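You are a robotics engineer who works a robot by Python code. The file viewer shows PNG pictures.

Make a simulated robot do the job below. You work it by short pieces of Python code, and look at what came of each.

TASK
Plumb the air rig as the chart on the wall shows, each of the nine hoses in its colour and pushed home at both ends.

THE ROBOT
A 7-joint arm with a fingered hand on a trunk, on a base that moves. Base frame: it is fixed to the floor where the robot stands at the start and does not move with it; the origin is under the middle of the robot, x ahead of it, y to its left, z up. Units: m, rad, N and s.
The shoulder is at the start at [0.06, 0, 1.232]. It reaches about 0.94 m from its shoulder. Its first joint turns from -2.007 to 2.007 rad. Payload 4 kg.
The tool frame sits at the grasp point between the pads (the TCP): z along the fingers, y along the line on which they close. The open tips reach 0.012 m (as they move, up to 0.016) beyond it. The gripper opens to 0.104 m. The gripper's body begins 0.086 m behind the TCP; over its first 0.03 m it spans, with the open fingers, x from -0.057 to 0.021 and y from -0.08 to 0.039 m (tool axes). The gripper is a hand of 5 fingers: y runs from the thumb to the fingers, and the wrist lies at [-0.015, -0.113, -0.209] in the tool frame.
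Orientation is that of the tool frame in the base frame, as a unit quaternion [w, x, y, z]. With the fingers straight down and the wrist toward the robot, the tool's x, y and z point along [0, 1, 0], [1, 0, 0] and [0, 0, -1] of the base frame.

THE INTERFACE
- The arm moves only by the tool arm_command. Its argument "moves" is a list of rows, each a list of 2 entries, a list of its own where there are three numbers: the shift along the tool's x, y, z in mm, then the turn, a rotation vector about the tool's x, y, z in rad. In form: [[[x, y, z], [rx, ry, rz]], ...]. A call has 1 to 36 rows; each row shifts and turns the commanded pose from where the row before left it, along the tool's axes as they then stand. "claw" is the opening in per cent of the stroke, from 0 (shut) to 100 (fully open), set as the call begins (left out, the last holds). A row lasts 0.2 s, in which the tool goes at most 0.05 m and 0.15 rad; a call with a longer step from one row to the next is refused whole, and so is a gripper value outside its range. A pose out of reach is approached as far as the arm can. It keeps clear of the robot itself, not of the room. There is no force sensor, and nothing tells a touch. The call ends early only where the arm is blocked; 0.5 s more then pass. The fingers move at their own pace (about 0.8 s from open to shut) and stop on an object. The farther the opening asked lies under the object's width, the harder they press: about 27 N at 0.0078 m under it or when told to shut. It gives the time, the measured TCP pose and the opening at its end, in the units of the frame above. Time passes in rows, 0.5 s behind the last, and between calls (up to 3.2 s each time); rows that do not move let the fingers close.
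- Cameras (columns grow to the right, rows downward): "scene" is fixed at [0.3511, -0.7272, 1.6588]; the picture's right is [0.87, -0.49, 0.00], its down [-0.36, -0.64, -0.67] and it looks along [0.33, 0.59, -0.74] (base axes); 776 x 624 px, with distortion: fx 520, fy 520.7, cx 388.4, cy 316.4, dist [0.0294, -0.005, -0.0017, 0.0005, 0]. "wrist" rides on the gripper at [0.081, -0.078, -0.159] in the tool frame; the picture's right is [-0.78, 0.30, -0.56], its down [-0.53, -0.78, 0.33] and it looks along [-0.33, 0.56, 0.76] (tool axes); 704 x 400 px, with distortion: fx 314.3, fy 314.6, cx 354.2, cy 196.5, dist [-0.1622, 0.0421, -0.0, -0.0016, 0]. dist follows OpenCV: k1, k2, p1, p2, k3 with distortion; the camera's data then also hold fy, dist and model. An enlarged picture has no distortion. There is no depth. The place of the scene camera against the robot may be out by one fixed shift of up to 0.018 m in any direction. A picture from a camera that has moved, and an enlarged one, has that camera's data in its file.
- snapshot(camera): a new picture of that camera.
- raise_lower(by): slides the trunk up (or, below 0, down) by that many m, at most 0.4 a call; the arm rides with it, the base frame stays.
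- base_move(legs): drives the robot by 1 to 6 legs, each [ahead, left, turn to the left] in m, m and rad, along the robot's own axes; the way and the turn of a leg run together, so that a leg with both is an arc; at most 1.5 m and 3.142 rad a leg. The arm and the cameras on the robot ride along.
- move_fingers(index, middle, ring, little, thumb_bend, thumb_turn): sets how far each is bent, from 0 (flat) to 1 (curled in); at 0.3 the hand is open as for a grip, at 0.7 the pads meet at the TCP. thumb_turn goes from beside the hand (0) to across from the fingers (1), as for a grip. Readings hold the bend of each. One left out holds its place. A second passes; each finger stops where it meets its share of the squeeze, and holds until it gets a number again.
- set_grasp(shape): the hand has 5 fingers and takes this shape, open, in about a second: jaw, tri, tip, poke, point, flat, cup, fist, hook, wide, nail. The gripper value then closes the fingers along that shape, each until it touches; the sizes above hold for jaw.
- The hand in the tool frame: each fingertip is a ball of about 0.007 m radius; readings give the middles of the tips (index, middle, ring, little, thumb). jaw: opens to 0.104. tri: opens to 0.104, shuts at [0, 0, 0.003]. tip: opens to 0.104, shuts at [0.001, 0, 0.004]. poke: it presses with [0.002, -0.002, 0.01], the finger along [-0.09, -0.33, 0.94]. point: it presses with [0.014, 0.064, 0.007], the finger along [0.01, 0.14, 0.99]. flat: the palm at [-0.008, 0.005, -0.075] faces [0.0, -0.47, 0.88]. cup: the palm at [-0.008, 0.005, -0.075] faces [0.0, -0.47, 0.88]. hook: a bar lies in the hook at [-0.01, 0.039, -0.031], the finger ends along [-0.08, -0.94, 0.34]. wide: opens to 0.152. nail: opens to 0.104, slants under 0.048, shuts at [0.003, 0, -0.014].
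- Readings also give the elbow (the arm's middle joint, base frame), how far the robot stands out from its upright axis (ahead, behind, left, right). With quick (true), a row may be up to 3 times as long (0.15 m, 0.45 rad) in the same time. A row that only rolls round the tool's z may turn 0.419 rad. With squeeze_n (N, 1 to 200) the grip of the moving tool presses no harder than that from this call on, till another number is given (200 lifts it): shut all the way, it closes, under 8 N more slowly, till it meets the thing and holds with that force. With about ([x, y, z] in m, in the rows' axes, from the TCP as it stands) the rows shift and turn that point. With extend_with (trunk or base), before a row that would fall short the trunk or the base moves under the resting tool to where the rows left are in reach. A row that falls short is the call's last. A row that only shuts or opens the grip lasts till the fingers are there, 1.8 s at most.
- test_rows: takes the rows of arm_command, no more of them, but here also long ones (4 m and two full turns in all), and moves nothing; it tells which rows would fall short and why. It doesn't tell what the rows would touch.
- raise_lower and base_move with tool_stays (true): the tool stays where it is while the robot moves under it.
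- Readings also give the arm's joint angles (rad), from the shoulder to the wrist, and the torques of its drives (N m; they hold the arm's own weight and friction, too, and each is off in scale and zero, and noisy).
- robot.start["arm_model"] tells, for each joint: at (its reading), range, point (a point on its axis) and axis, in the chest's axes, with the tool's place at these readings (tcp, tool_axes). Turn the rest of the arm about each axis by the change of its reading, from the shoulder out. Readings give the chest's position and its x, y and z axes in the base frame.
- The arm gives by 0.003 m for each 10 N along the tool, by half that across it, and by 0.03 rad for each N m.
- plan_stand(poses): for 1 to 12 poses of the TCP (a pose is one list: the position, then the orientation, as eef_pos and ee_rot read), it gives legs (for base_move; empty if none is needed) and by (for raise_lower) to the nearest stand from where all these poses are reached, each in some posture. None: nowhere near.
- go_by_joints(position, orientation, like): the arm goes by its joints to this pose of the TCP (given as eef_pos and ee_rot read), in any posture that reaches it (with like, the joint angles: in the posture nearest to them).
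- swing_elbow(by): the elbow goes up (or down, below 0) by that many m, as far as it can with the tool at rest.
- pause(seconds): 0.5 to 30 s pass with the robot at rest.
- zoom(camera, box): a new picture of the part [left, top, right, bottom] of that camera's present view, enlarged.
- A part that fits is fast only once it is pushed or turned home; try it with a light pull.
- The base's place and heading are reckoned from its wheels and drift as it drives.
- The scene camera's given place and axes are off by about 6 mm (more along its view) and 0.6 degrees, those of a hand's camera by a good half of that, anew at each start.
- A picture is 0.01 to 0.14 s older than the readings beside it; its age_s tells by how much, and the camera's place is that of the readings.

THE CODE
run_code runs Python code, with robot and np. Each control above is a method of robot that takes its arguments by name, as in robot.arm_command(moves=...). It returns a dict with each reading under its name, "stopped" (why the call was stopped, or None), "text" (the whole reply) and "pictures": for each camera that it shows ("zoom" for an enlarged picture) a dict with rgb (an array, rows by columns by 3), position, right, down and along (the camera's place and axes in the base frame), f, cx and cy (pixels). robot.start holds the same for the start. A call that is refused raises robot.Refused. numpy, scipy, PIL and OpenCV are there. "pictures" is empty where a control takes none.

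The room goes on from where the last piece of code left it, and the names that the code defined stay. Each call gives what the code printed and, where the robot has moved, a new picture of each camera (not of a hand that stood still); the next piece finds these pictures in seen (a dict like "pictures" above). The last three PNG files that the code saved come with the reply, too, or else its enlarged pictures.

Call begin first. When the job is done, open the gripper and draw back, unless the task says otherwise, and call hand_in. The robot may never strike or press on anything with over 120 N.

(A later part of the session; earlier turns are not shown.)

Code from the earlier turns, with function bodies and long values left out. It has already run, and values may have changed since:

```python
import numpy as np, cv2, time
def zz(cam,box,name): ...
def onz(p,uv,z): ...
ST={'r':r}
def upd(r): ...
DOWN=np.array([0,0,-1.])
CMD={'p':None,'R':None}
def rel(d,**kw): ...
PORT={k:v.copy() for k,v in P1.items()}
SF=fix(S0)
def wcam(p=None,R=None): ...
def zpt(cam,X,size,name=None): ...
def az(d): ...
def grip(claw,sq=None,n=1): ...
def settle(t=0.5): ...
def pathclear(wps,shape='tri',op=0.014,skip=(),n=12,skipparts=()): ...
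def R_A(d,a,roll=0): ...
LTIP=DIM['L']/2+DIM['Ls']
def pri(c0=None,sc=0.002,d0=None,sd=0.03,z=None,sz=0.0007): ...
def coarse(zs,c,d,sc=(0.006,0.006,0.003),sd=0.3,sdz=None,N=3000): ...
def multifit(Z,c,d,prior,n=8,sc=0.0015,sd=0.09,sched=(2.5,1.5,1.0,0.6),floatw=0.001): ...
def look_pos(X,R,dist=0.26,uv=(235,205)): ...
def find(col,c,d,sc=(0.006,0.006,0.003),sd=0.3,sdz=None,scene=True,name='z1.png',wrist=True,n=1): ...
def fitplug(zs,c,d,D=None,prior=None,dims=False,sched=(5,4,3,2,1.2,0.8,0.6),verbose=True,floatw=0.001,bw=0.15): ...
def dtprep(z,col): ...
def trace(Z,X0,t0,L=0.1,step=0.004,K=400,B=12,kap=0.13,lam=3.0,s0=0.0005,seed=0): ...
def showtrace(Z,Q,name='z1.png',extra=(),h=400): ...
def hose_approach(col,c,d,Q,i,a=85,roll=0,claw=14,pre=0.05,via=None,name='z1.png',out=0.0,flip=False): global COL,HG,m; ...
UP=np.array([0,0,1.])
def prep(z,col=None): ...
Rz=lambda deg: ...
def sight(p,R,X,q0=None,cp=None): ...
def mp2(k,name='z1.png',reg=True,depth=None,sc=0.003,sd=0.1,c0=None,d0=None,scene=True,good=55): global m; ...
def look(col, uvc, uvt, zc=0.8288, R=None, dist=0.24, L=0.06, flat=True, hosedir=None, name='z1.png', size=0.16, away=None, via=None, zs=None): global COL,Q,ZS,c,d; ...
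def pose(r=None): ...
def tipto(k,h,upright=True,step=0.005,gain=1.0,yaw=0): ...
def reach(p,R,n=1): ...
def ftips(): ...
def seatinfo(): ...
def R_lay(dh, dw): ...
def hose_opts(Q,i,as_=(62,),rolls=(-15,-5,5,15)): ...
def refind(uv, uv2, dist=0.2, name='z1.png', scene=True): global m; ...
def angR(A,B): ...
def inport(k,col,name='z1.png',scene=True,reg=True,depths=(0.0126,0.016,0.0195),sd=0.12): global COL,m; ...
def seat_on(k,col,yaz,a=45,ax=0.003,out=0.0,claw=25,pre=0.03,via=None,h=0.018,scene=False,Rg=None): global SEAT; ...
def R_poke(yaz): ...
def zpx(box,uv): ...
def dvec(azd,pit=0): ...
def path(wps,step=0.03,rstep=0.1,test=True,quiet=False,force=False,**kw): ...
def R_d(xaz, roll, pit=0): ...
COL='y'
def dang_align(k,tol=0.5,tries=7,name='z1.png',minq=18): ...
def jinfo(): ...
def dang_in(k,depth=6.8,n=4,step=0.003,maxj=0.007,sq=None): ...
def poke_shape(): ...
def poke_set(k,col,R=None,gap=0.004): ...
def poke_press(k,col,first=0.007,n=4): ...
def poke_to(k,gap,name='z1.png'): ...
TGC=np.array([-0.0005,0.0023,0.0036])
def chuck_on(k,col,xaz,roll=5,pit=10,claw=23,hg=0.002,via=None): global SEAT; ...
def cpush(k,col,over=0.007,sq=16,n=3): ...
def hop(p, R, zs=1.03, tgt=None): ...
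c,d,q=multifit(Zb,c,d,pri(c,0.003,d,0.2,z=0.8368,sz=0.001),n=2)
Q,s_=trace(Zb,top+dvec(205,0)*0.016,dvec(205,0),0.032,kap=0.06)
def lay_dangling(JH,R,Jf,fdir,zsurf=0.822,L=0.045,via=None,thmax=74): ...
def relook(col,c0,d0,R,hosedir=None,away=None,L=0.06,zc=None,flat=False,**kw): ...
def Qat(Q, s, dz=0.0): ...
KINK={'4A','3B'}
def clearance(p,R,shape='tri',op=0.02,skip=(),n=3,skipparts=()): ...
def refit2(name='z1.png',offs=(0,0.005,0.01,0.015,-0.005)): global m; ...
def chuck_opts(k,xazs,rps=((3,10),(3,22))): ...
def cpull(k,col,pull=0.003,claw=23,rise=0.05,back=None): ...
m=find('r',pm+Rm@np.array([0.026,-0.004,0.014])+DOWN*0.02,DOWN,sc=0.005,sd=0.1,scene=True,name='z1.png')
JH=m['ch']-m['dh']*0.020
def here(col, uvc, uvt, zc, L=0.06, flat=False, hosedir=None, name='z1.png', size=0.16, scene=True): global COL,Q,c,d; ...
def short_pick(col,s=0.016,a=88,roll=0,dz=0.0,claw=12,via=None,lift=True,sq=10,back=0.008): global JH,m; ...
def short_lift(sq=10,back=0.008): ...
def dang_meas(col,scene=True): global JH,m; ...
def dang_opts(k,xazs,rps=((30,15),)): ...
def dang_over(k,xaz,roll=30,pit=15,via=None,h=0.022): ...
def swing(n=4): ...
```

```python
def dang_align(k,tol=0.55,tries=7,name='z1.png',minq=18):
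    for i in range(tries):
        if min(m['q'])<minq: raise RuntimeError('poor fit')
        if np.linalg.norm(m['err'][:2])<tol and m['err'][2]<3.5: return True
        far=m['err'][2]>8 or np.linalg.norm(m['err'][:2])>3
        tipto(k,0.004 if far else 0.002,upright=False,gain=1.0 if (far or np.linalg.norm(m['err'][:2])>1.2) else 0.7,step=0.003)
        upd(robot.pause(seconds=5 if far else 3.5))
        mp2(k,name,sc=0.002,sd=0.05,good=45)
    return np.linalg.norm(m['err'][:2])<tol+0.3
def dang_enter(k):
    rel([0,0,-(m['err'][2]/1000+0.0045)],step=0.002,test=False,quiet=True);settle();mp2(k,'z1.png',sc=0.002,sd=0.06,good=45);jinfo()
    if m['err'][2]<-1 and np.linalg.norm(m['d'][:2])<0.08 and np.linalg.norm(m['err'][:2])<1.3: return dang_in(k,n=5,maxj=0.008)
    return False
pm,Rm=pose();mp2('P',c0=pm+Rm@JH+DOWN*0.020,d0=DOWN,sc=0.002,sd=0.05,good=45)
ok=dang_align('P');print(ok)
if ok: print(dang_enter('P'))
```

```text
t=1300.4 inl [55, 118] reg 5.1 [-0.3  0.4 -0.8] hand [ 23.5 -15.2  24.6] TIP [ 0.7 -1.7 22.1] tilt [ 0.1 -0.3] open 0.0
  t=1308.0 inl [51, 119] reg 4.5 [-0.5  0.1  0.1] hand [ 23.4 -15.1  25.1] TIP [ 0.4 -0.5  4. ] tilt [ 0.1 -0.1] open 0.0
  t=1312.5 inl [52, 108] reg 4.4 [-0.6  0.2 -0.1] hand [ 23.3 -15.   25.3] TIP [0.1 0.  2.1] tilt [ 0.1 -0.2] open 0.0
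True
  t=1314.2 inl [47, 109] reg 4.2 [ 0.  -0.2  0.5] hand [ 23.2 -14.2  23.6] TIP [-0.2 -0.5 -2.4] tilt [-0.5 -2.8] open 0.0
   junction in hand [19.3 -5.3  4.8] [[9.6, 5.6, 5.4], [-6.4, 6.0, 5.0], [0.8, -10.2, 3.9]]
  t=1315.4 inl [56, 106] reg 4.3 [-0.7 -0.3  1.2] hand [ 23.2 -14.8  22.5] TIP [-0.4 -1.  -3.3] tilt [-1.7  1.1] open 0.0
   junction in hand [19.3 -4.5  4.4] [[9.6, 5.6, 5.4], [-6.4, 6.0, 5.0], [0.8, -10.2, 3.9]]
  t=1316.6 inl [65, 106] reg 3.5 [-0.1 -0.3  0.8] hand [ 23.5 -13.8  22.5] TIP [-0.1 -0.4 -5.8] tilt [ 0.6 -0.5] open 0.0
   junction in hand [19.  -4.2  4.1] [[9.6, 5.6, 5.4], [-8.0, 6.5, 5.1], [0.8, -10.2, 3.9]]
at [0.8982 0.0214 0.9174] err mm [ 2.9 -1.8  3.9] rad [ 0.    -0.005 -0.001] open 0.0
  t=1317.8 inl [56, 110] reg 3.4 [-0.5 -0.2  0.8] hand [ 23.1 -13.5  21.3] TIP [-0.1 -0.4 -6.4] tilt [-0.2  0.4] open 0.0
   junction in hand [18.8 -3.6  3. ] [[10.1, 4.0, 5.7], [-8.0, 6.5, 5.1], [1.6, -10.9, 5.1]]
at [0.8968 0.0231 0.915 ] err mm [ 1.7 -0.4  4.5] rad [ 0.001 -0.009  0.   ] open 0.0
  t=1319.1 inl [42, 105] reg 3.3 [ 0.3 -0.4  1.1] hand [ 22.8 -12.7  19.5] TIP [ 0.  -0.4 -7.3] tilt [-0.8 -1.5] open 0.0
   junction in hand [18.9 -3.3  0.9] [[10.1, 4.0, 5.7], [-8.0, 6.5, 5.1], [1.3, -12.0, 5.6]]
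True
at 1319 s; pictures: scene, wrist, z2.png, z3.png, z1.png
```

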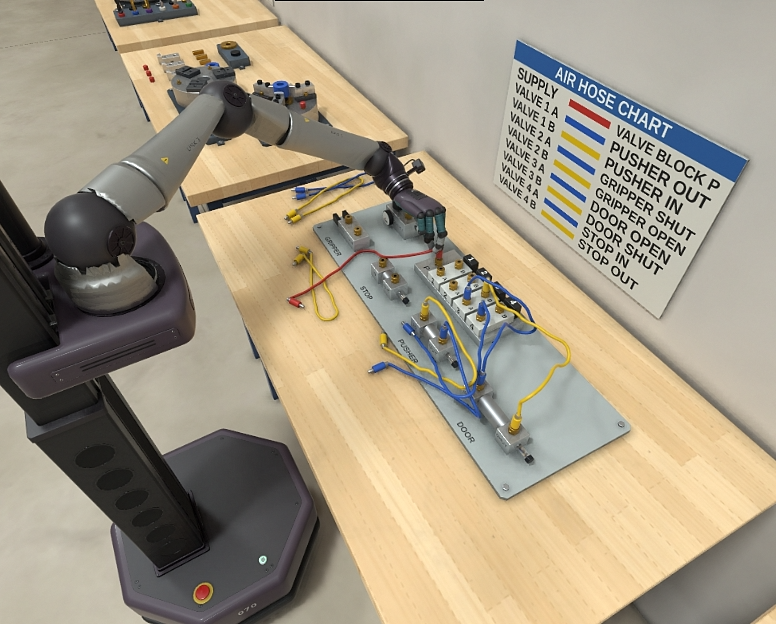

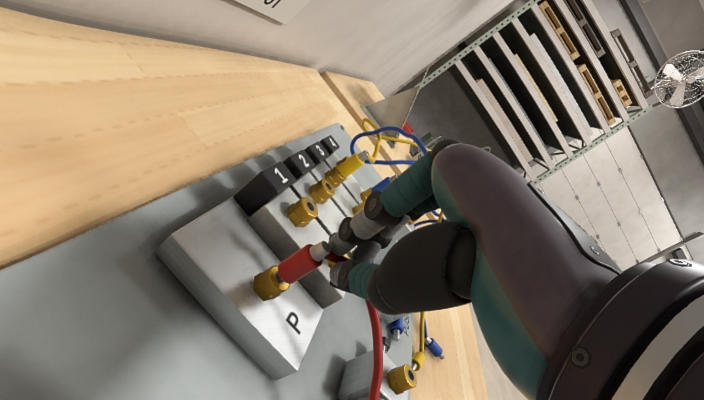

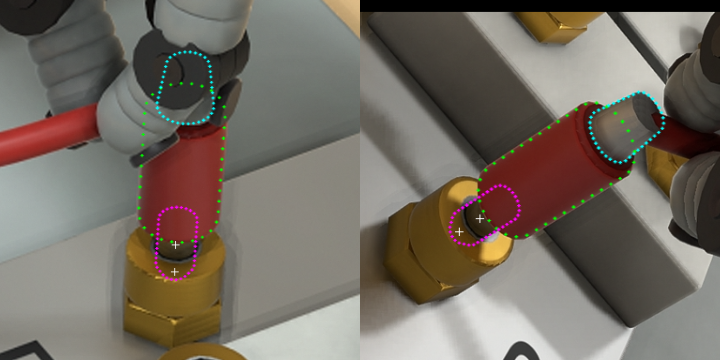

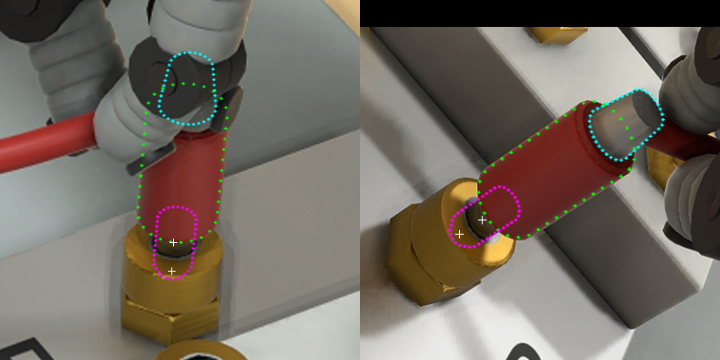

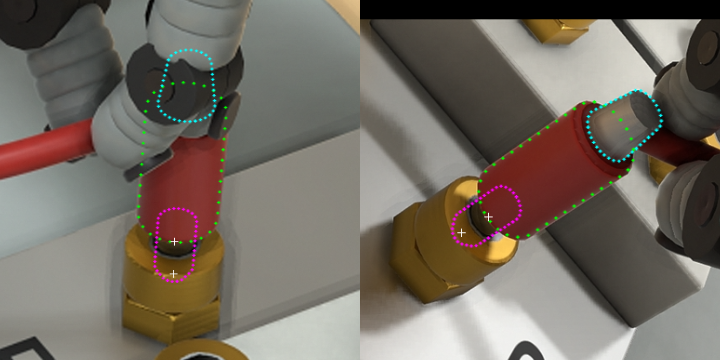

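```python
def dang_release(k,col):
    rel([0,0,0.003],step=0.003,test=False,quiet=True);grip(16)
    bz=CMD['R'][:,2].copy()
    path([(CMD['p']-bz*0.018,None,0.006),(CMD['p']-bz*0.018+UP*0.03,None,0.012)],test=False,quiet=True);settle()
    inport(k,col,'z1.png',depths=(0.0185,),sd=0.2);KINK.add(k)
    X=m['c']-m['d']*0.020;Z=[dtprep(zpt('scene',X,0.12),col),dtprep(zpt('wrist',X,0.12),col)];t0=-CMD['R'][:,0]*[1,1,0];t0/=np.linalg.norm(t0);best=None
    for a_ in (0,35,-35):
        t1=Rz(a_)@t0+DOWN*0.3;t1/=np.linalg.norm(t1);Qh,s_=trace(Z,X+t1*0.006,t1,0.028,kap=0.1)
        if best is None or s_.mean()>best[1].mean(): best=(Qh,s_)
    Qh,s_=best;t=Qh[4]-X;print('  hose leaves toward az %.0f pitch %.0f score %.2f -> xaz %.0f'%(az(t),np.degrees(np.arcsin(t[2]/np.linalg.norm(t))),s_.mean(),(az(t)-163+180)%360-180));showtrace(Z,Qh,'z2.png',h=300)
dang_release('P','r');chuck_opts('P',(-15,0,15,30,45),rps=((3,10),(10,10)))
```

```text
at [0.8976 0.023  0.917 ] err mm [ 2.5 -0.5  3.5] rad [ 0.    -0.006 -0.003] open 0.0
  t=1323.1 inl [61, 81] reg 3.4 [-0.6  0.2 -0.4] hand [ 29.2 -24.9  64.4] H 17.7 tilt [-0.4  2.9] open 0.0192
  hose leaves toward az -167 pitch -5 score 0.92 -> xaz 30
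-15 3 10 [(7.5, 'idip', '1B')] [(6.8, 'idip', 'valves')] (-1, 'mdip', None)
-15 10 10 [(9.7, 'idip', '1B')] [(10.0, 'idip', 'valves')] (2, 'mdip', None)
0 3 10 [(6.1, 'idip', '1B')] [(7.4, 'idip', 'valves')] (1, 'mtip', 0.51)
0 10 10 [(9.1, 'idip', '1B')] [(10.6, 'idip', '1B')] (2, 'mtip', 0.46)
15 3 10 [(9.2, 'idip', '1B')] [(9.3, 'idip', 'valves')] (0, 'mtip', 0.79)
15 10 10 [(12.3, 'idip', '1B')] [(12.7, 'idip', 'valves')] (1, 'mtip', 0.8)
30 3 10 [(9.8, 'mdip', '1B')] [(11.2, 'mdip', '1B')] (1, 'mtip', 1.0)
30 10 10 [(13.4, 'mdip', '1B')] [(13.0, 'mtip', 'valves')] (1, 'mtip', 1.04)
45 3 10 [(11.4, 'mdip', '1B')] [(12.1, 'mdip', '1B')] (2, 'mtip', 1.17)
45 10 10 [(14.9, 'mdip', '1B')] [(13.1, 'mtip', 'valves')] (3, 'mtip', 1.23)
at 1323 s; pictures: scene, wrist, z1.png, z2.png
```

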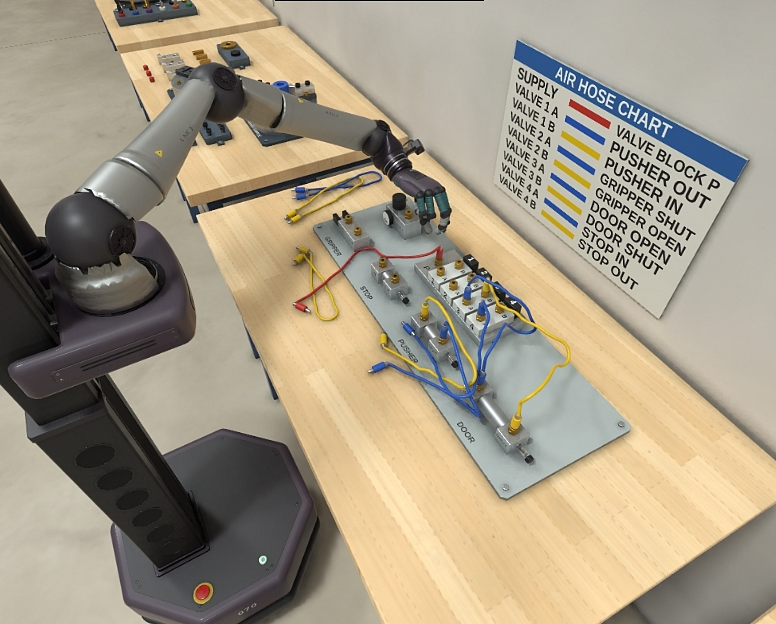

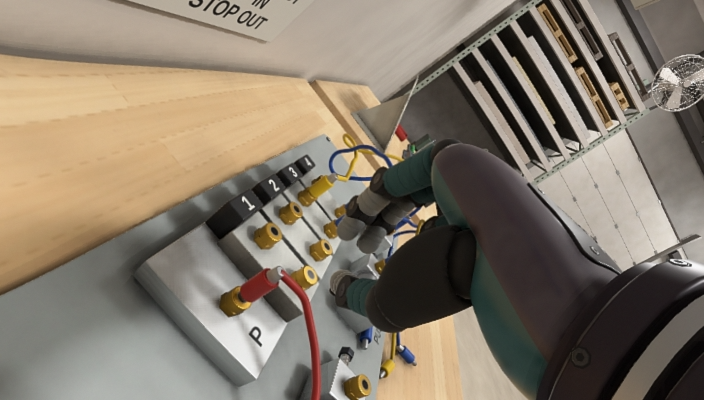

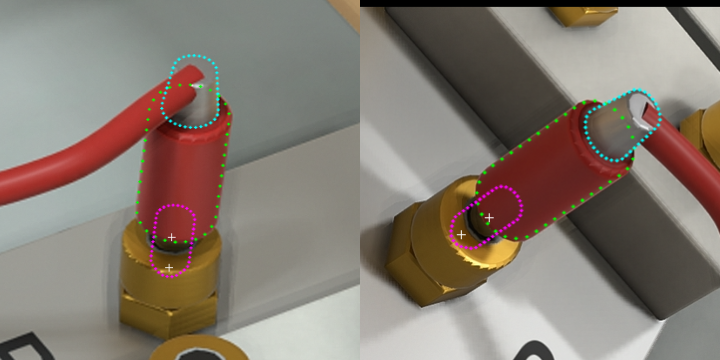

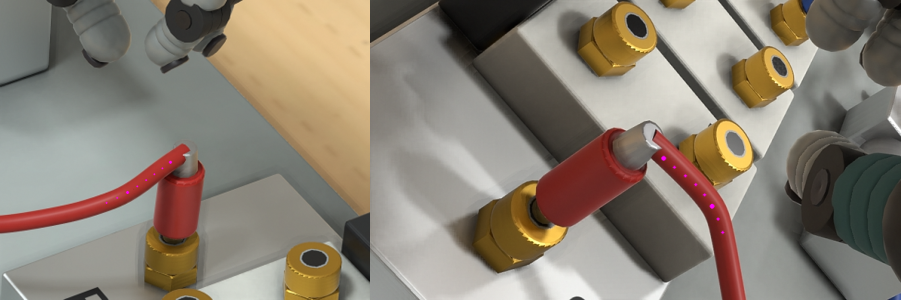

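```python
def chuck_all(k,col,xaz,roll=6,pit=10,claw=23,via=None):
    chuck_on(k,col,xaz,roll,pit,claw=claw,via=via)
    for i in range(2):
        inport(k,col,None,sd=0.1,depths=(m['h']/1000,))
        cc=m['c'].copy();cc[:2]=0.4*cc[:2]+0.6*PORT[k][:2];e=cc+UP*0.002-(m['pt']+m['Rt']@TGC);print('   e',np.round(e*1000,1))
        if np.linalg.norm(e)>0.005 or max(m['q'])<30: raise RuntimeError('check')
        if np.linalg.norm(e)<0.0012: break
        rel(e,test=False,quiet=True);settle()
    ok=cpush(k,col);print('pushed',ok)
    if ok: cpull(k,col,claw=claw)
    return ok
chuck_all('P','r',30,7,10)
```

```text
clear [(11.3, 'mdip', '1B')] [(12.0, 'mdip', '1B')]
  t=1325.7 inl [63, 94] reg 3.3 [ 0.9  0.  -0.1] hand [ 4.3 -2.4 34.9] H 17.5 tilt [-0.4  3.1] open 0.0239
   e [ -1.1   0.9 -30. ]
at [0.9128 0.0312 0.894 ] err mm [ 2.4 -1.6  3. ] rad [-0.001 -0.003  0.003] open 0.0239
   e(kin) [ 0.5 -0.7 -1.7]
   e(kin) [0.4 0.1 1.6]
  t=1329.1 inl [56, 106] reg 3.3 [-0.1 -0.1  0.1] hand [0.  3.3 4.6] H 17.6 tilt [-0.2  2.7] open 0.0239
   e [ 0.8 -0.1  1.1]
  t=1330.0 inl [55, 97] reg 3.3 [ 1.1 -0.  -0. ] hand [-1.5  2.4  7.2] H 17.8 tilt [-0.4  3. ] open 0.0239
   e [-1.2 -0.6 -1.3]
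   [[8.7, 12.1, 3.9], [-9.1, 9.5, 3.8], [0.3, -10.7, 3.1]] 0.0086
at [0.9123 0.0297 0.8832] err mm [ 1.8 -1.6  6.3] rad [-0.001 -0.007  0.006] open 0.0087
  t=1334.8 inl [34, 71] reg 2.9 [-0.6  0.1 -0. ] hand [0.1 2.6 2.1] H 12.5 tilt [-1.3  1.4] open 0.0087
    give [ 1.7 -1.6  6.3]
pushed True
   pull: hand rose 2.4 mm, give -0.6
  t=1341.5 inl [57, 87] reg 3.2 [-0.1  0.7 -0.9] hand [ 8.5 -4.  48.4] H 12.6 tilt [-0.9 -1. ] open 0.0268
{'DO': 'b', 'DS': 'y', 'PI': 'y', 'PO': 'b', '4A': 'b', '3B': 'y', '3A': 'b', 'P': 'r'}
at 1341 s; pictures: scene, wrist, z2.png, z1.png, z3.png
```

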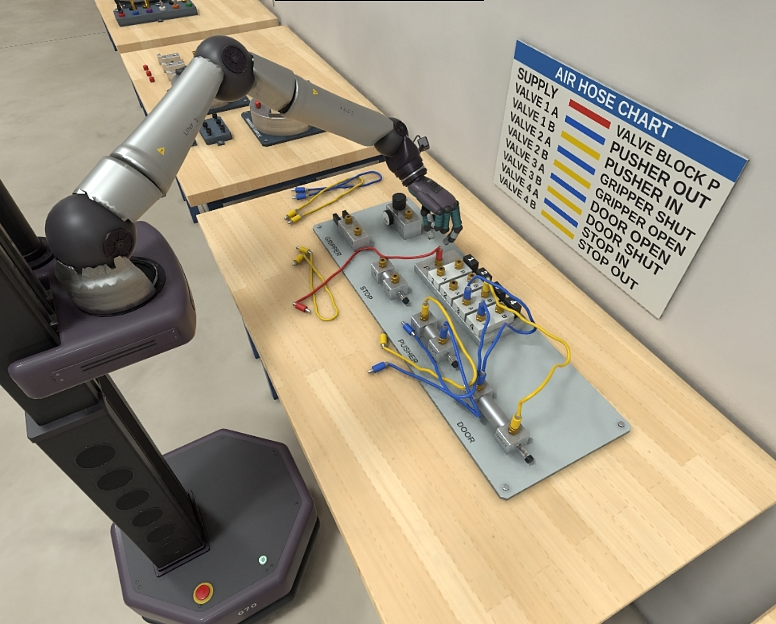

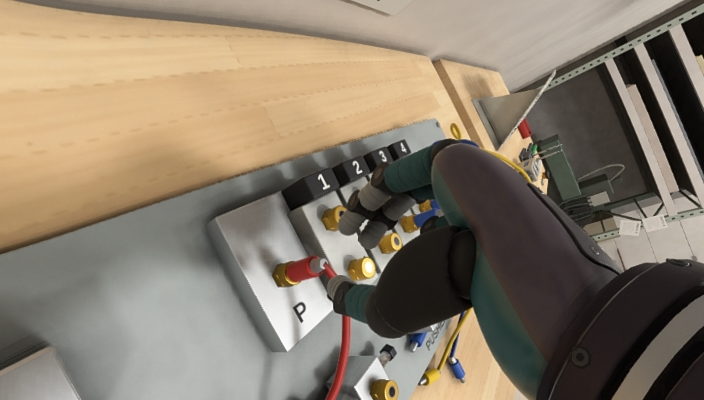

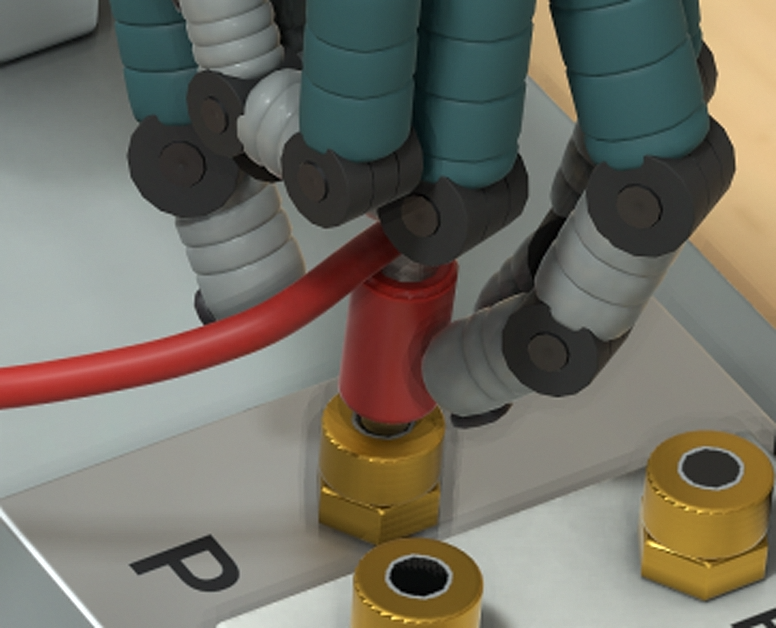

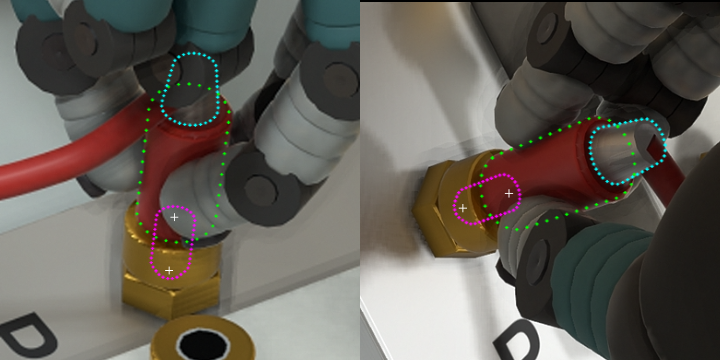

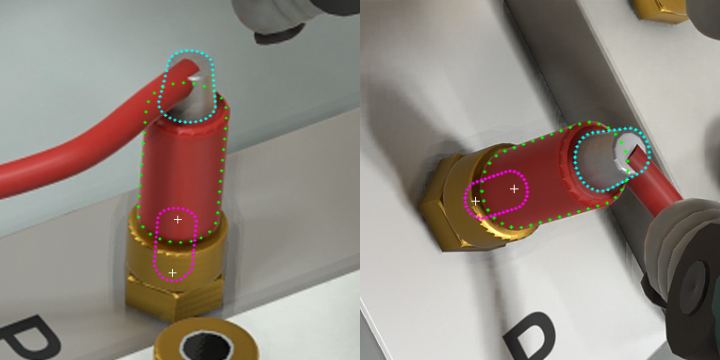

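```python
path([(CMD['p']+[0,0.0,0.06],None)],step=0.03,quiet=True)
zz('scene',(270,235,370,330),'z2.png')
X=onz(SF,(298,304),0.83);print(X)
zsr=dtprep(zpt('scene',X,0.16),'r')
for xaz in (150,170,190):
    Rg=R_A(dvec(xaz),90);print(xaz,reach(X+[0.02,0,0],Rg,6))
```

```text
[0.5801 0.0928 0.83  ]
150 [(0.46, [0.7, 1.1, 0.6, 2.2, -0.8, -0.2, -0.7]), (0.46, [0.7, 1.1, 0.6, 2.2, 2.3, 0.2, 2.4])]
170 [(0.57, [0.8, 1.1, 0.6, 2.1, 0.3, 0.2, -2.1]), (0.57, [0.9, 1.3, 0.8, 2.1, -0.8, 0.2, -1.1])]
190 [(0.69, [0.7, 1.1, 0.6, 2.0, 0.1, 0.4, -2.1]), (0.69, [0.9, 1.4, 0.9, 2.0, -0.8, 0.6, -1.4])]
at 1342 s; pictures: scene, wrist, z2.png
```

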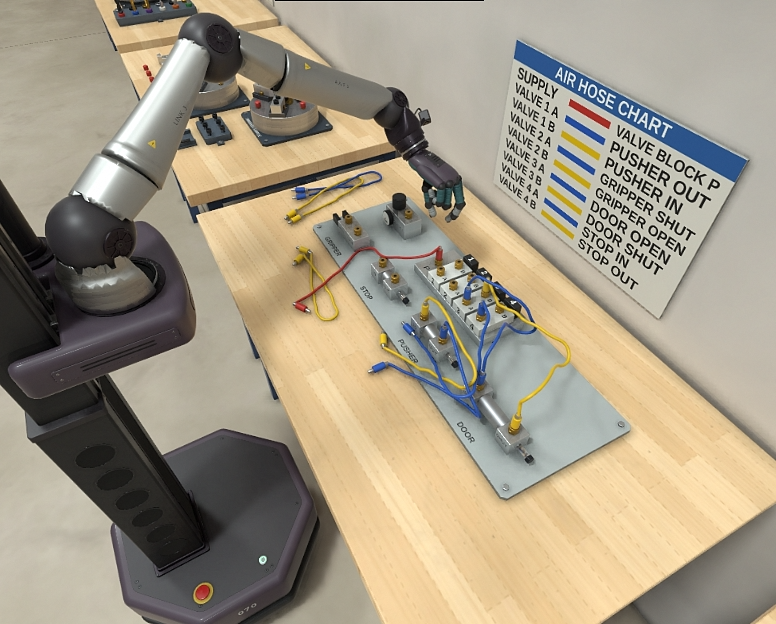

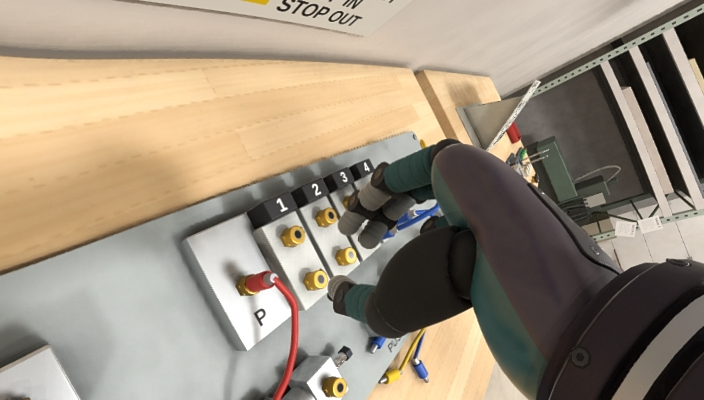

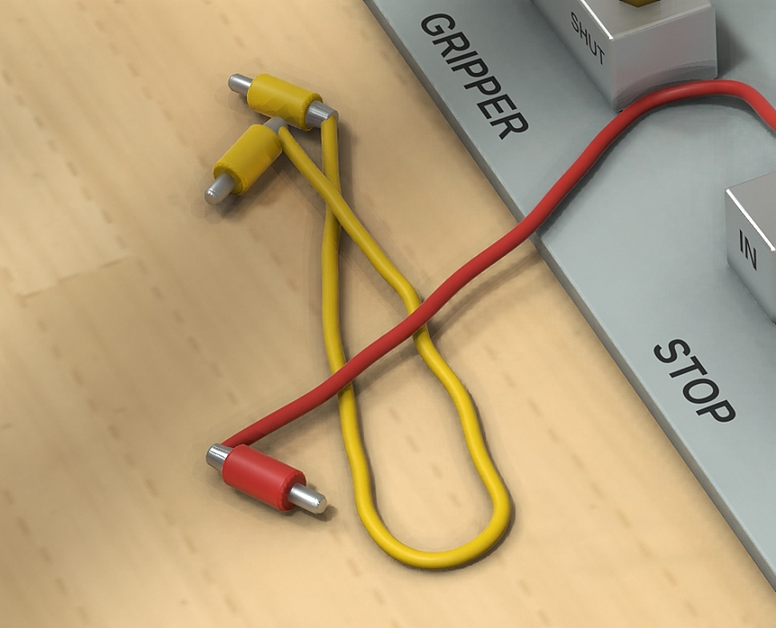

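```python
Rg=R_A(dvec(183),90);p=look_pos(X+[0.01,0,0],Rg,0.24,uv=(255,200));print(p)
hop([0.72,0.06,1.05],R_A(dvec(110),90))
hop(p,Rg,zs=1.0,tgt=(X+[0.02,0,0.005],Rg))
look('r',(301,307.5),(309,311),zc=0.8288,R=Rg,flat=True,hosedir=dvec(0,5),L=0.048,zs=zsr)
print(np.round(Q[::2],4))
```

```text
[0.6522 0.0683 0.8889]
  like [ 0.52  0.35  0.51  2.1   0.57  0.16 -0.96] 0.0
q [ 0.54  0.36  0.54  2.1   0.48  0.15 -0.88]
  like [ 0.84  0.75  0.85  1.92  0.14  0.8  -1.84] 0.0
q [ 0.83  0.74  0.83  1.92  0.16  0.8  -1.86]
 clear [(54.0, 'ttip', 'table', 1.0)]
c [0.5829 0.0808 0.8286] az -62 pitch 0 inl [113, 75] hose az -179 z [ 6.7  8.9 11.1 12.6 13.3 13.4 13.8] score [-0.6  0.8  0.9  0.9  0.9  0.9  0.9]
[[0.5755 0.0992 0.8287]
 [0.5828 0.0984 0.8309]
 [0.5902 0.0984 0.8331]
 [0.598  0.0989 0.8346]
 [0.606  0.1    0.8353]
 [0.6137 0.1017 0.8354]
 [0.6213 0.104  0.8358]]
at 1350 s; pictures: scene, wrist, z1.png
```

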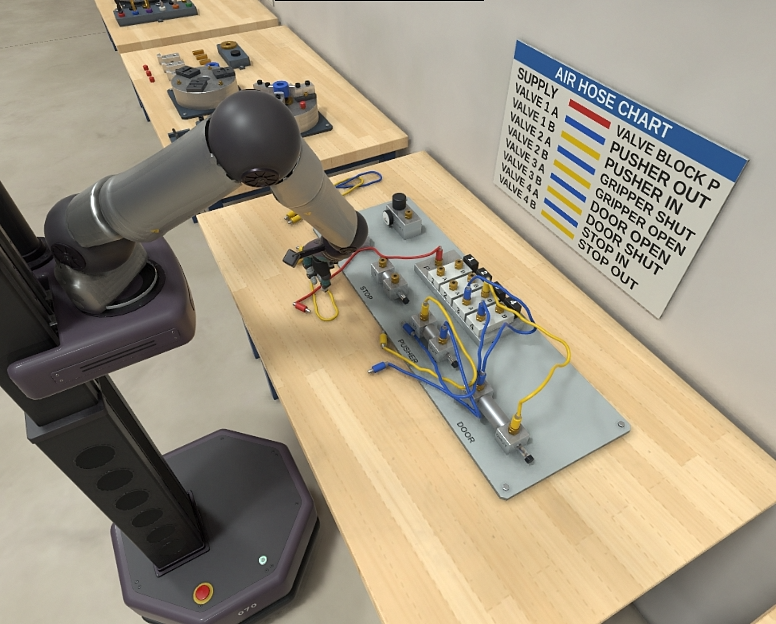

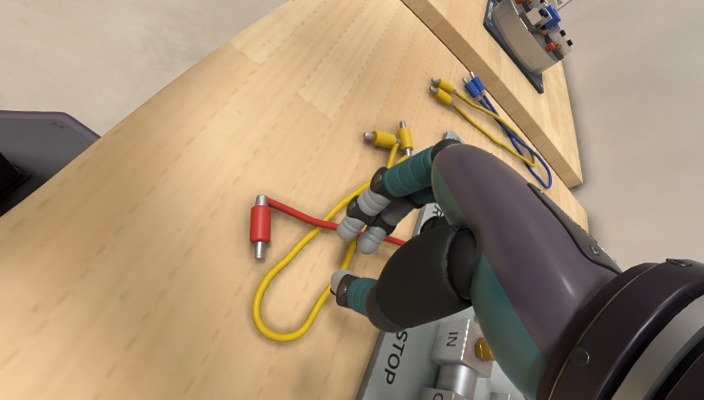

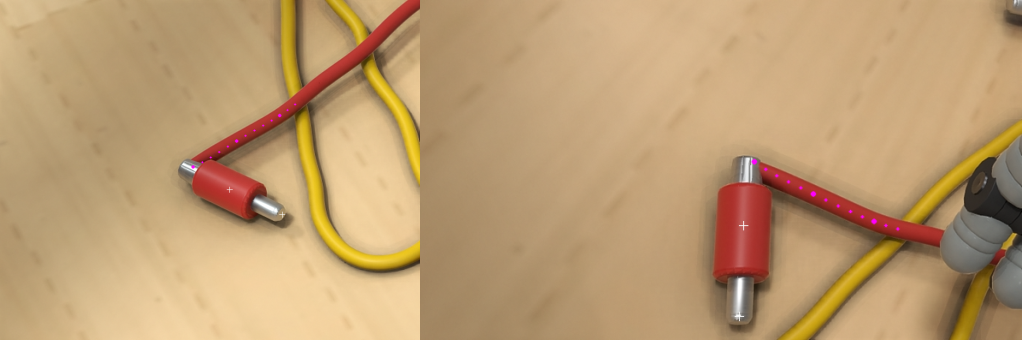

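```python
t=Q[2]-Q[7];t/=np.linalg.norm(t);X=Qat(Q,0.026,-0.0008)[3];Q2=X+np.outer(0.004*(3-np.arange(7)),t);print(t,X)
hose_approach('r',c,d,Q2,3,a=84,roll=2,claw=11,pre=0.04)
rel(t*0.011,step=0.003,test=False,quiet=True);settle()
zpt('wrist',pose()[0]+pose()[1]@np.array([0.015,-0.01,0.005]),0.12,'z2.png')
m=find('r',c+t*0.003,Rz(-20)@d,sc=(0.004,0.004,0.001),sd=0.35,sdz=0.08,scene=False,name='z3.png');print('J',np.round((m['ch']-m['dh']*0.020)*1000,1))
```

```text
[-0.9763 -0.0513 -0.2102] [0.598  0.0989 0.8338]
 clear [(42.9, 'itip', 'table', 1.0), (19.0, 'itip', 'table', 1.0), (3.1, 'itip', 'table', 1.0)]
  t=1352.2 locate score 0.96 inl [106] shift [ 0.1 -0.6 -1.8] hand [ 17.  -16.8  22.7] a=-80.6 dy=-0.90
  t=1353.7 locate score 0.99 inl [101] shift [0.4 1.7 0.1] hand [ 15.8 -14.8   7.1] a=-93.0 dy=-0.89
   e [-0.5  1.5 -0.6]
  t=1354.8 locate score 0.91 inl [109] shift [-1.2 -1.7 -2.5] hand [ 16.4 -17.9   8.9] a=-75.3 dy=-0.92
   e [ 0.1 -1.5  1.2]
  t=1358.2 score 0.74 inl [42] c [0.5635 0.0789 0.8279] az -94 pitch 2 | hand [ 25.9 -14.6   5.4] a=94.3 dy=-0.99
J [23.5  5.3  5.6]
at 1359 s; pictures: scene, wrist, z1.png, z2.png, z3.png
```

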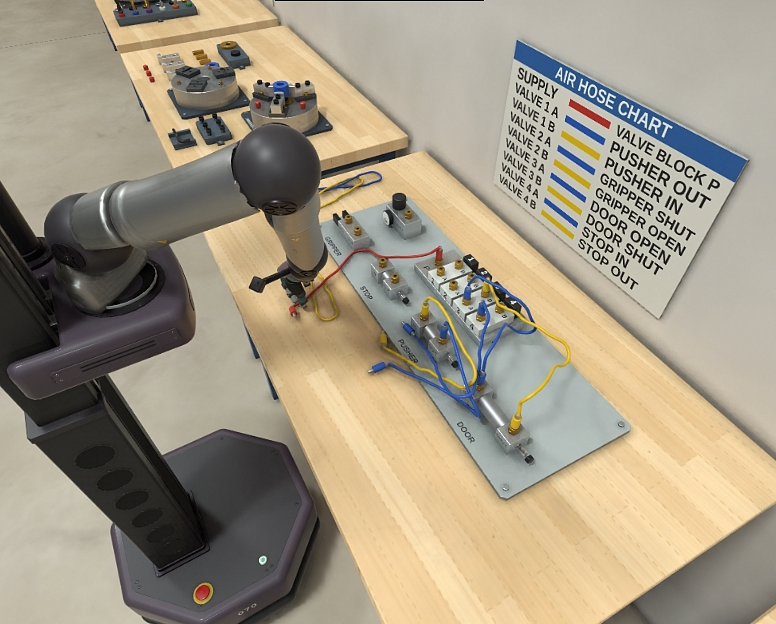

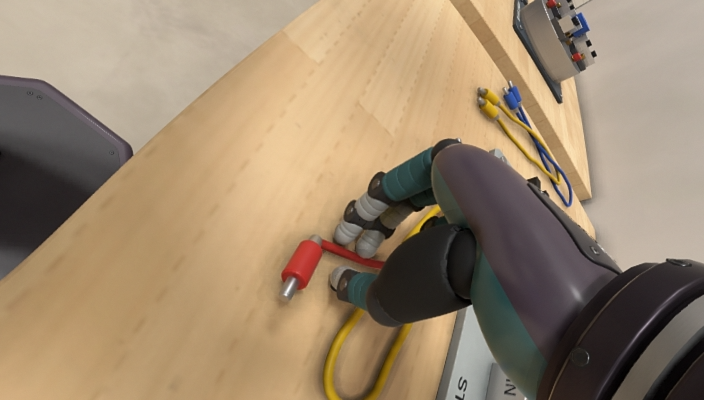

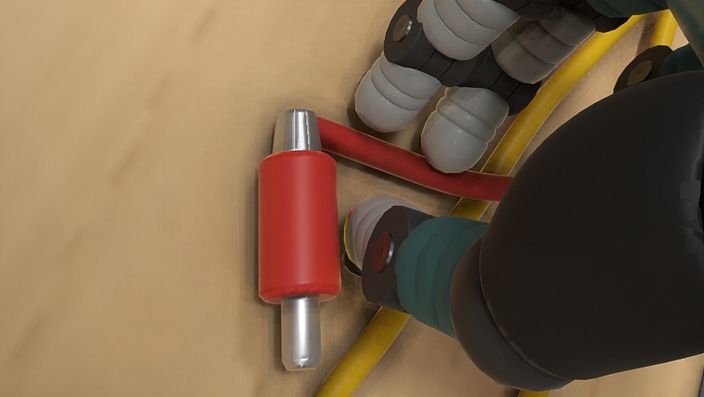

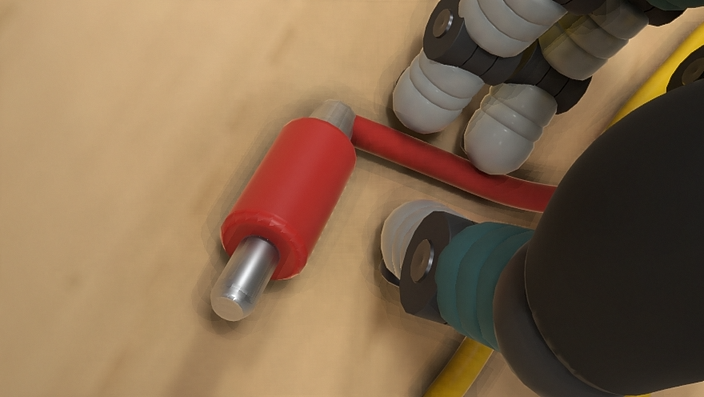

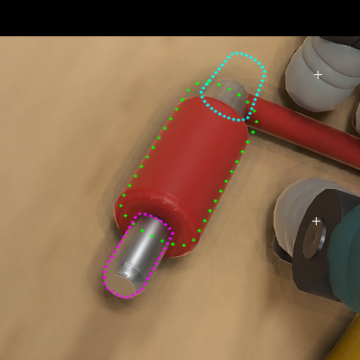

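```python
m=find('r',m['c'],m['d']+UP*0.1,sc=(0.003,0.003,0.002),sd=0.15,sdz=0.2,scene=True,name='z3.png',n=3);J=m['ch']-m['dh']*0.020;print('J',np.round(J*1000,1))
zpt('scene',m['c'],0.12,'z2.png');
```

```text
t=1358.2 score 1.87 inl [38, 62] c [0.5623 0.0788 0.8298] az -102 pitch 25 | hand [ 26.2 -16.4   3.6] a=154.5 dy=-0.89
J [22.3  1.4 11.8]
at 1360 s; pictures: z3.png, z2.png
```

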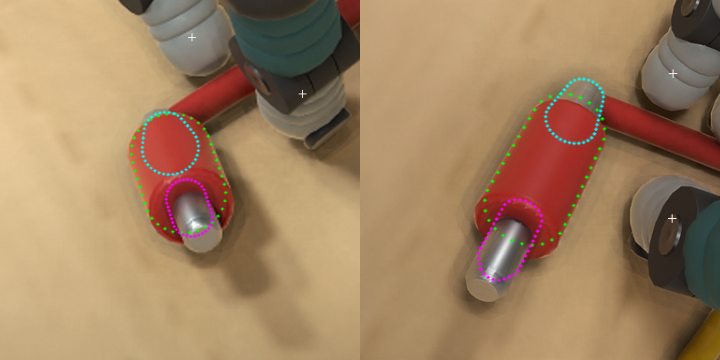

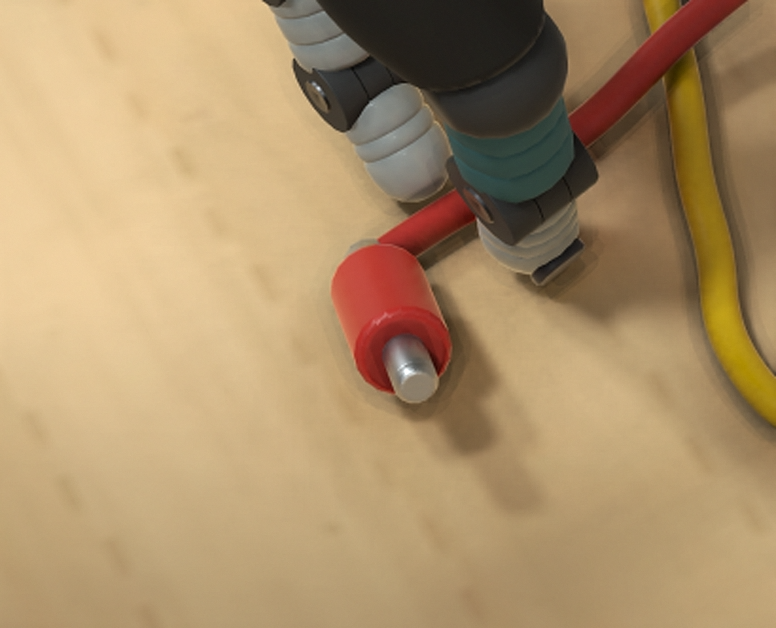

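```python
path([(CMD['p']+[0.0,0,0.02],None,0.006),(CMD['p']+[0.04,-0.0,0.04],None,0.012)],test=False,quiet=True);settle()
w=wcam();c0=np.array([0.5615,0.077,0.831]);d0=dvec(-100,18)
Z=[dtprep(zpt('scene',c0+[0.015,0.01,0],0.14),'r'),dtprep(zpt('wrist',c0+[0.015,0.01,0],0.14),'r')]
c1,d1,s=coarse(Z,c0,d0,(0.003,0.003,0.002),0.15,0.15);c,d,q=multifit(Z,c1,d1,pri(c1,0.003,d1,0.2),n=3);print(c,az(d),d,q)
J=c-d*0.020;Q,s_=trace(Z,J+dvec(3,8)*0.004,dvec(3,8),0.044);print(J);print(np.round(np.c_[Q,s_],4));showtrace(Z,Q,'z1.png',extra=[c,c+d*LTIP,J],h=400)
```

```text
[0.5675 0.0616 0.828 ] -98.6961259645635 [-0.1512 -0.9885 -0.0017] [91, 65]
[0.5705 0.0813 0.828 ]
[[0.5759 0.083  0.8291 0.9006]
 [0.5792 0.084  0.8293 0.945 ]
 [0.5827 0.0851 0.8295 0.952 ]
 [0.5865 0.0862 0.8296 0.945 ]
 [0.5903 0.0873 0.8296 0.9469]
 [0.5941 0.0885 0.8296 0.9444]
 [0.5979 0.0897 0.8295 0.9505]
 [0.6018 0.0908 0.8294 0.944 ]
 [0.6056 0.092  0.8293 0.9515]
 [0.6094 0.0933 0.8294 0.9525]
 [0.6131 0.0947 0.8295 0.9555]
 [0.6167 0.0963 0.8297 0.9665]]
at 1362 s; pictures: scene, wrist, z1.png
```

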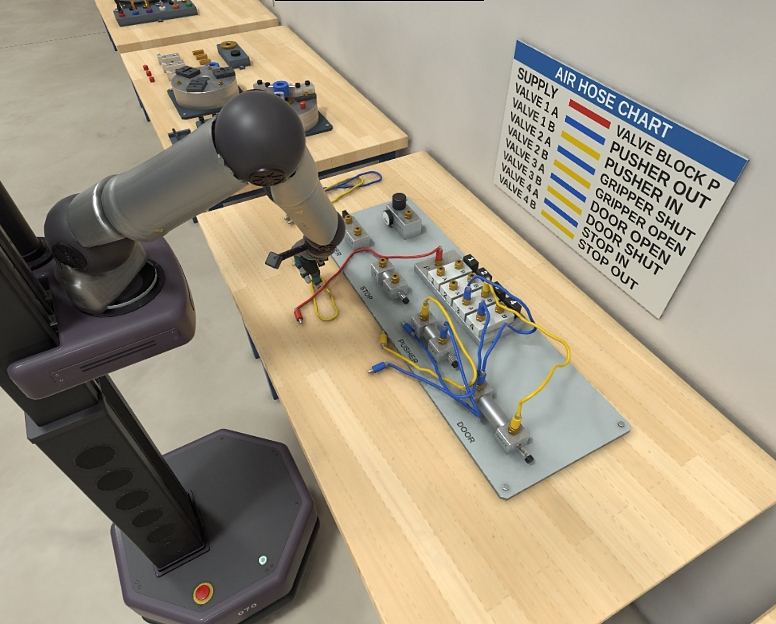

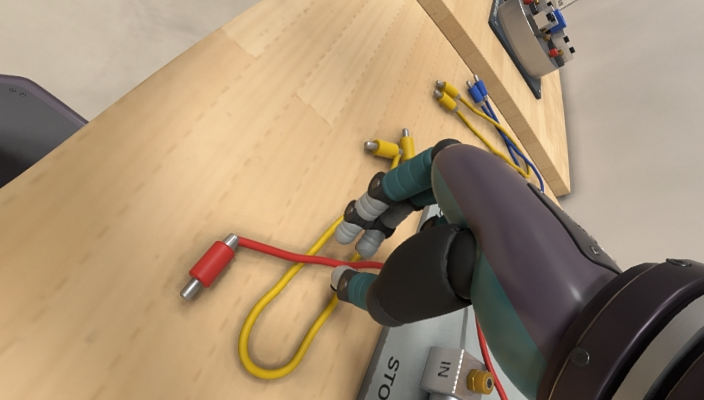

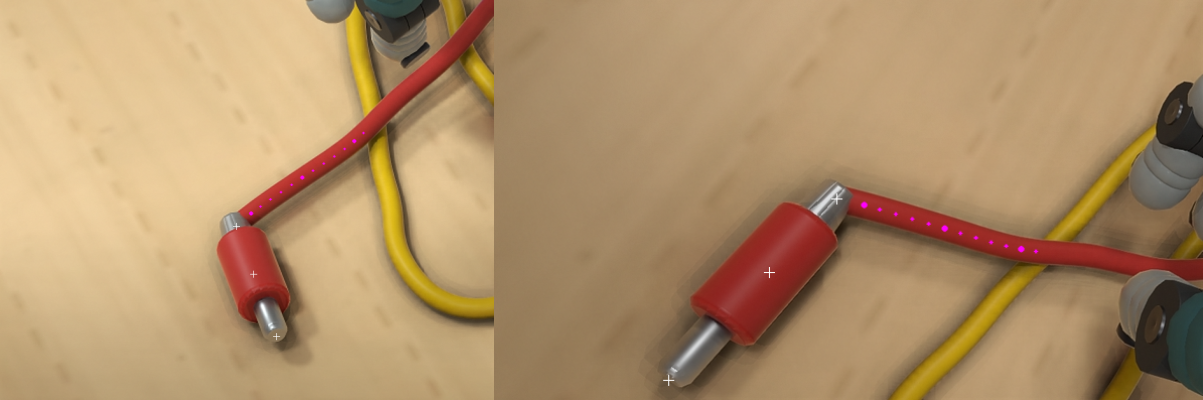

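```python
def line_pick(col,X,t,a=90,roll=3,claw=11,via=None,lift=True,sq=10,back=0.008):
    t=np.array(t)/np.linalg.norm(t);Q2=np.array(X)+np.outer(0.004*(3-np.arange(7)),t)
    hose_approach(col,c,d,Q2,3,a=a,roll=roll,claw=claw,pre=0.04,via=via)
    g=pose()[0]-CMD['p'];print('   give',np.round(g*1000,1),'z',pose()[0][2])
    if lift: short_lift(sq,back)
t=Q[0]-Q[6];t[2]=0
line_pick('r',Q[3]*[1,1,0]+[0,0,0.8296],t)
```

```text
clear [(39.5, 'itip', 'table', 1.0), (15.5, 'itip', 'table', 1.0), (-0.4, 'itip', 'table', 1.0)]
  t=1364.3 locate score 1.00 inl [98] shift [-0.1  0.2 -0.4] hand [ 25.7 -16.6  20. ] a=85.9 dy=-0.91
  t=1365.8 locate score 0.99 inl [113] shift [ 0.3 -0.5 -0.7] hand [ 25.5 -18.1   6.6] a=87.8 dy=-0.91
   e [ 0.4 -0.9  0.5]
  t=1366.7 locate score 0.98 inl [110] shift [-0.2 -1.4 -0.9] hand [ 24.7 -17.8   7.7] a=86.2 dy=-0.91
   e [-0.4 -0.6  1.6]
   give [0.8 1.8 0.3] z 0.8336999999999998
[[9.6, 5.2, 4.7], [-9.0, 6.4, 6.0], [-0.4, -11.8, 4.7]]
[[9.1, 7.5, 4.3], [-8.0, 6.8, 6.1], [0.2, -10.0, 3.9]]
at 1372 s; pictures: scene, wrist, z1.png, z2.png
```

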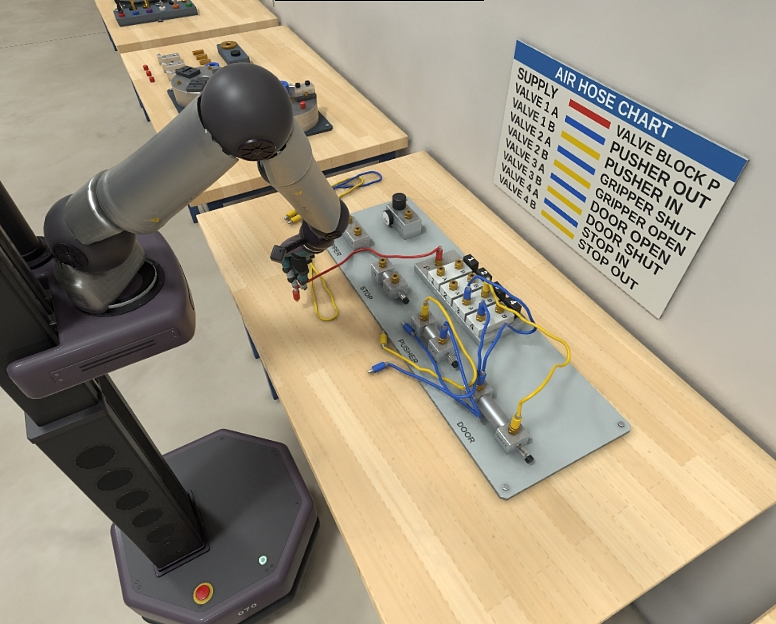

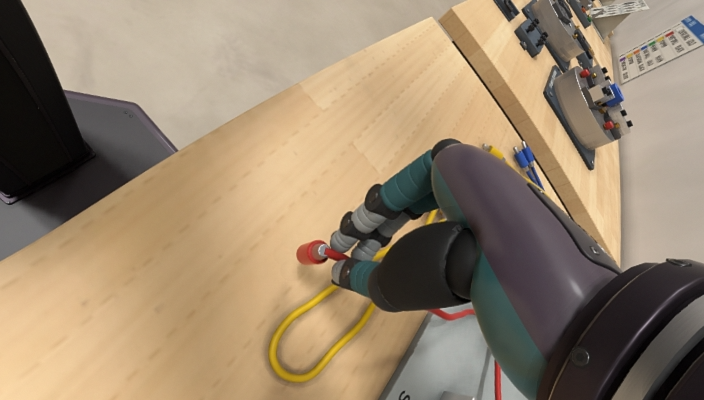

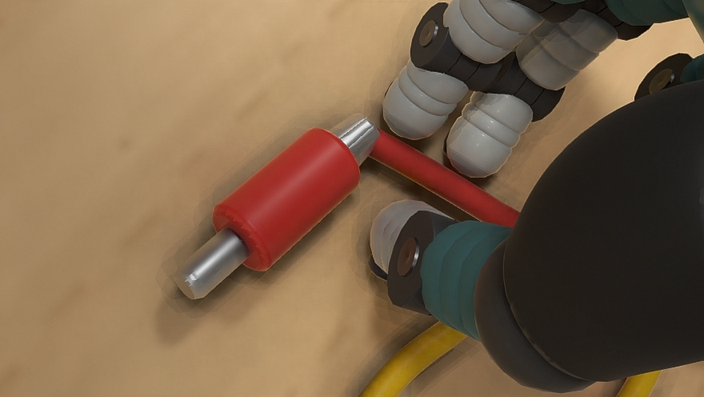

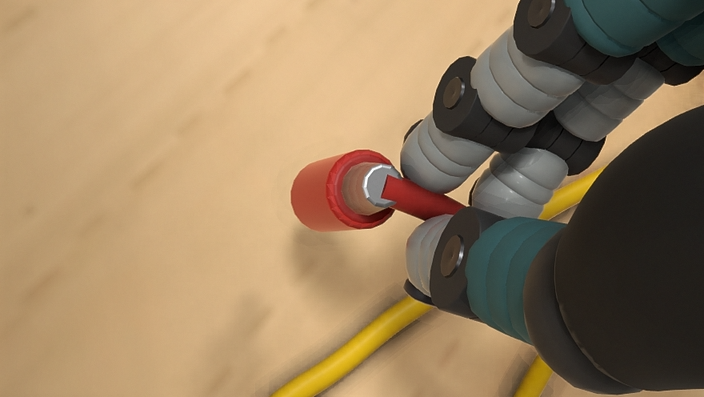

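```python
dang_meas('r');dang_opts('SUP',(75,90,105,120,135,150),rps=((28,12),))
chuck_opts('SUP',(90,105,120,135,150,165),rps=((6,10),))
```

```text
t=1378.2 score 1.75 inl [69, 71] c [0.5764 0.0761 0.8694] az 59 pitch -87 | hand [18.7 -4.9 24.5] a=-2.1 dy=0.08
JH [19.4 -6.5  4.6]
28 12 75 [(33.2, 'tdip', 'knob')] (18, 'ttip', 0.77) (-5, 'ttip', 0.77)
28 12 90 [(30.5, 'itip', 'knob')] (20, 'ttip', 0.96) (0, 'ttip', 0.96)
28 12 105 [(27.3, 'itip', 'knob')] (23, 'ttip', 1.05) (0, 'tdip', 1.05)
28 12 120 [(24.0, 'itip', 'knob')] (24, 'tdip', 1.1) (1, 'tdip', 1.1)
28 12 135 [(20.7, 'itip', 'knob')] (1, 'wrist', 1.22) (-11, 'wrist', 1.22)
28 12 150 [(17.9, 'itip', 'knob')] (-18, 'fore', 1.19) (-35, 'fore', 1.19)
90 6 10 [(7.1, 'idip', 'knob')] [(2.4, 'idip', 'knob')] (5, 'ttip', 1.29)
105 6 10 [(0.8, 'idip', 'knob')] [(-4.8, 'idip', 'knob')] (3, 'ttip', 1.27)
120 6 10 [(-2.1, 'idip', 'knob')] [(-9.5, 'idip', 'knob')] (1, 'ttip', 1.27)
135 6 10 [(-2.1, 'idip', 'knob')] [(-9.5, 'idip', 'knob')] (-1, 'ttip', 1.3)
150 6 10 [(-2.4, 'itip', 'knob')] [(-9.5, 'idip', 'knob')] (-2, 'ttip', 1.19)
165 6 10 [(-2.1, 'idip', 'knob')] [(-9.5, 'idip', 'knob')] (-1, 'ttip', 1.04)
at 1379 s; pictures: scene, wrist, z1.png
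```

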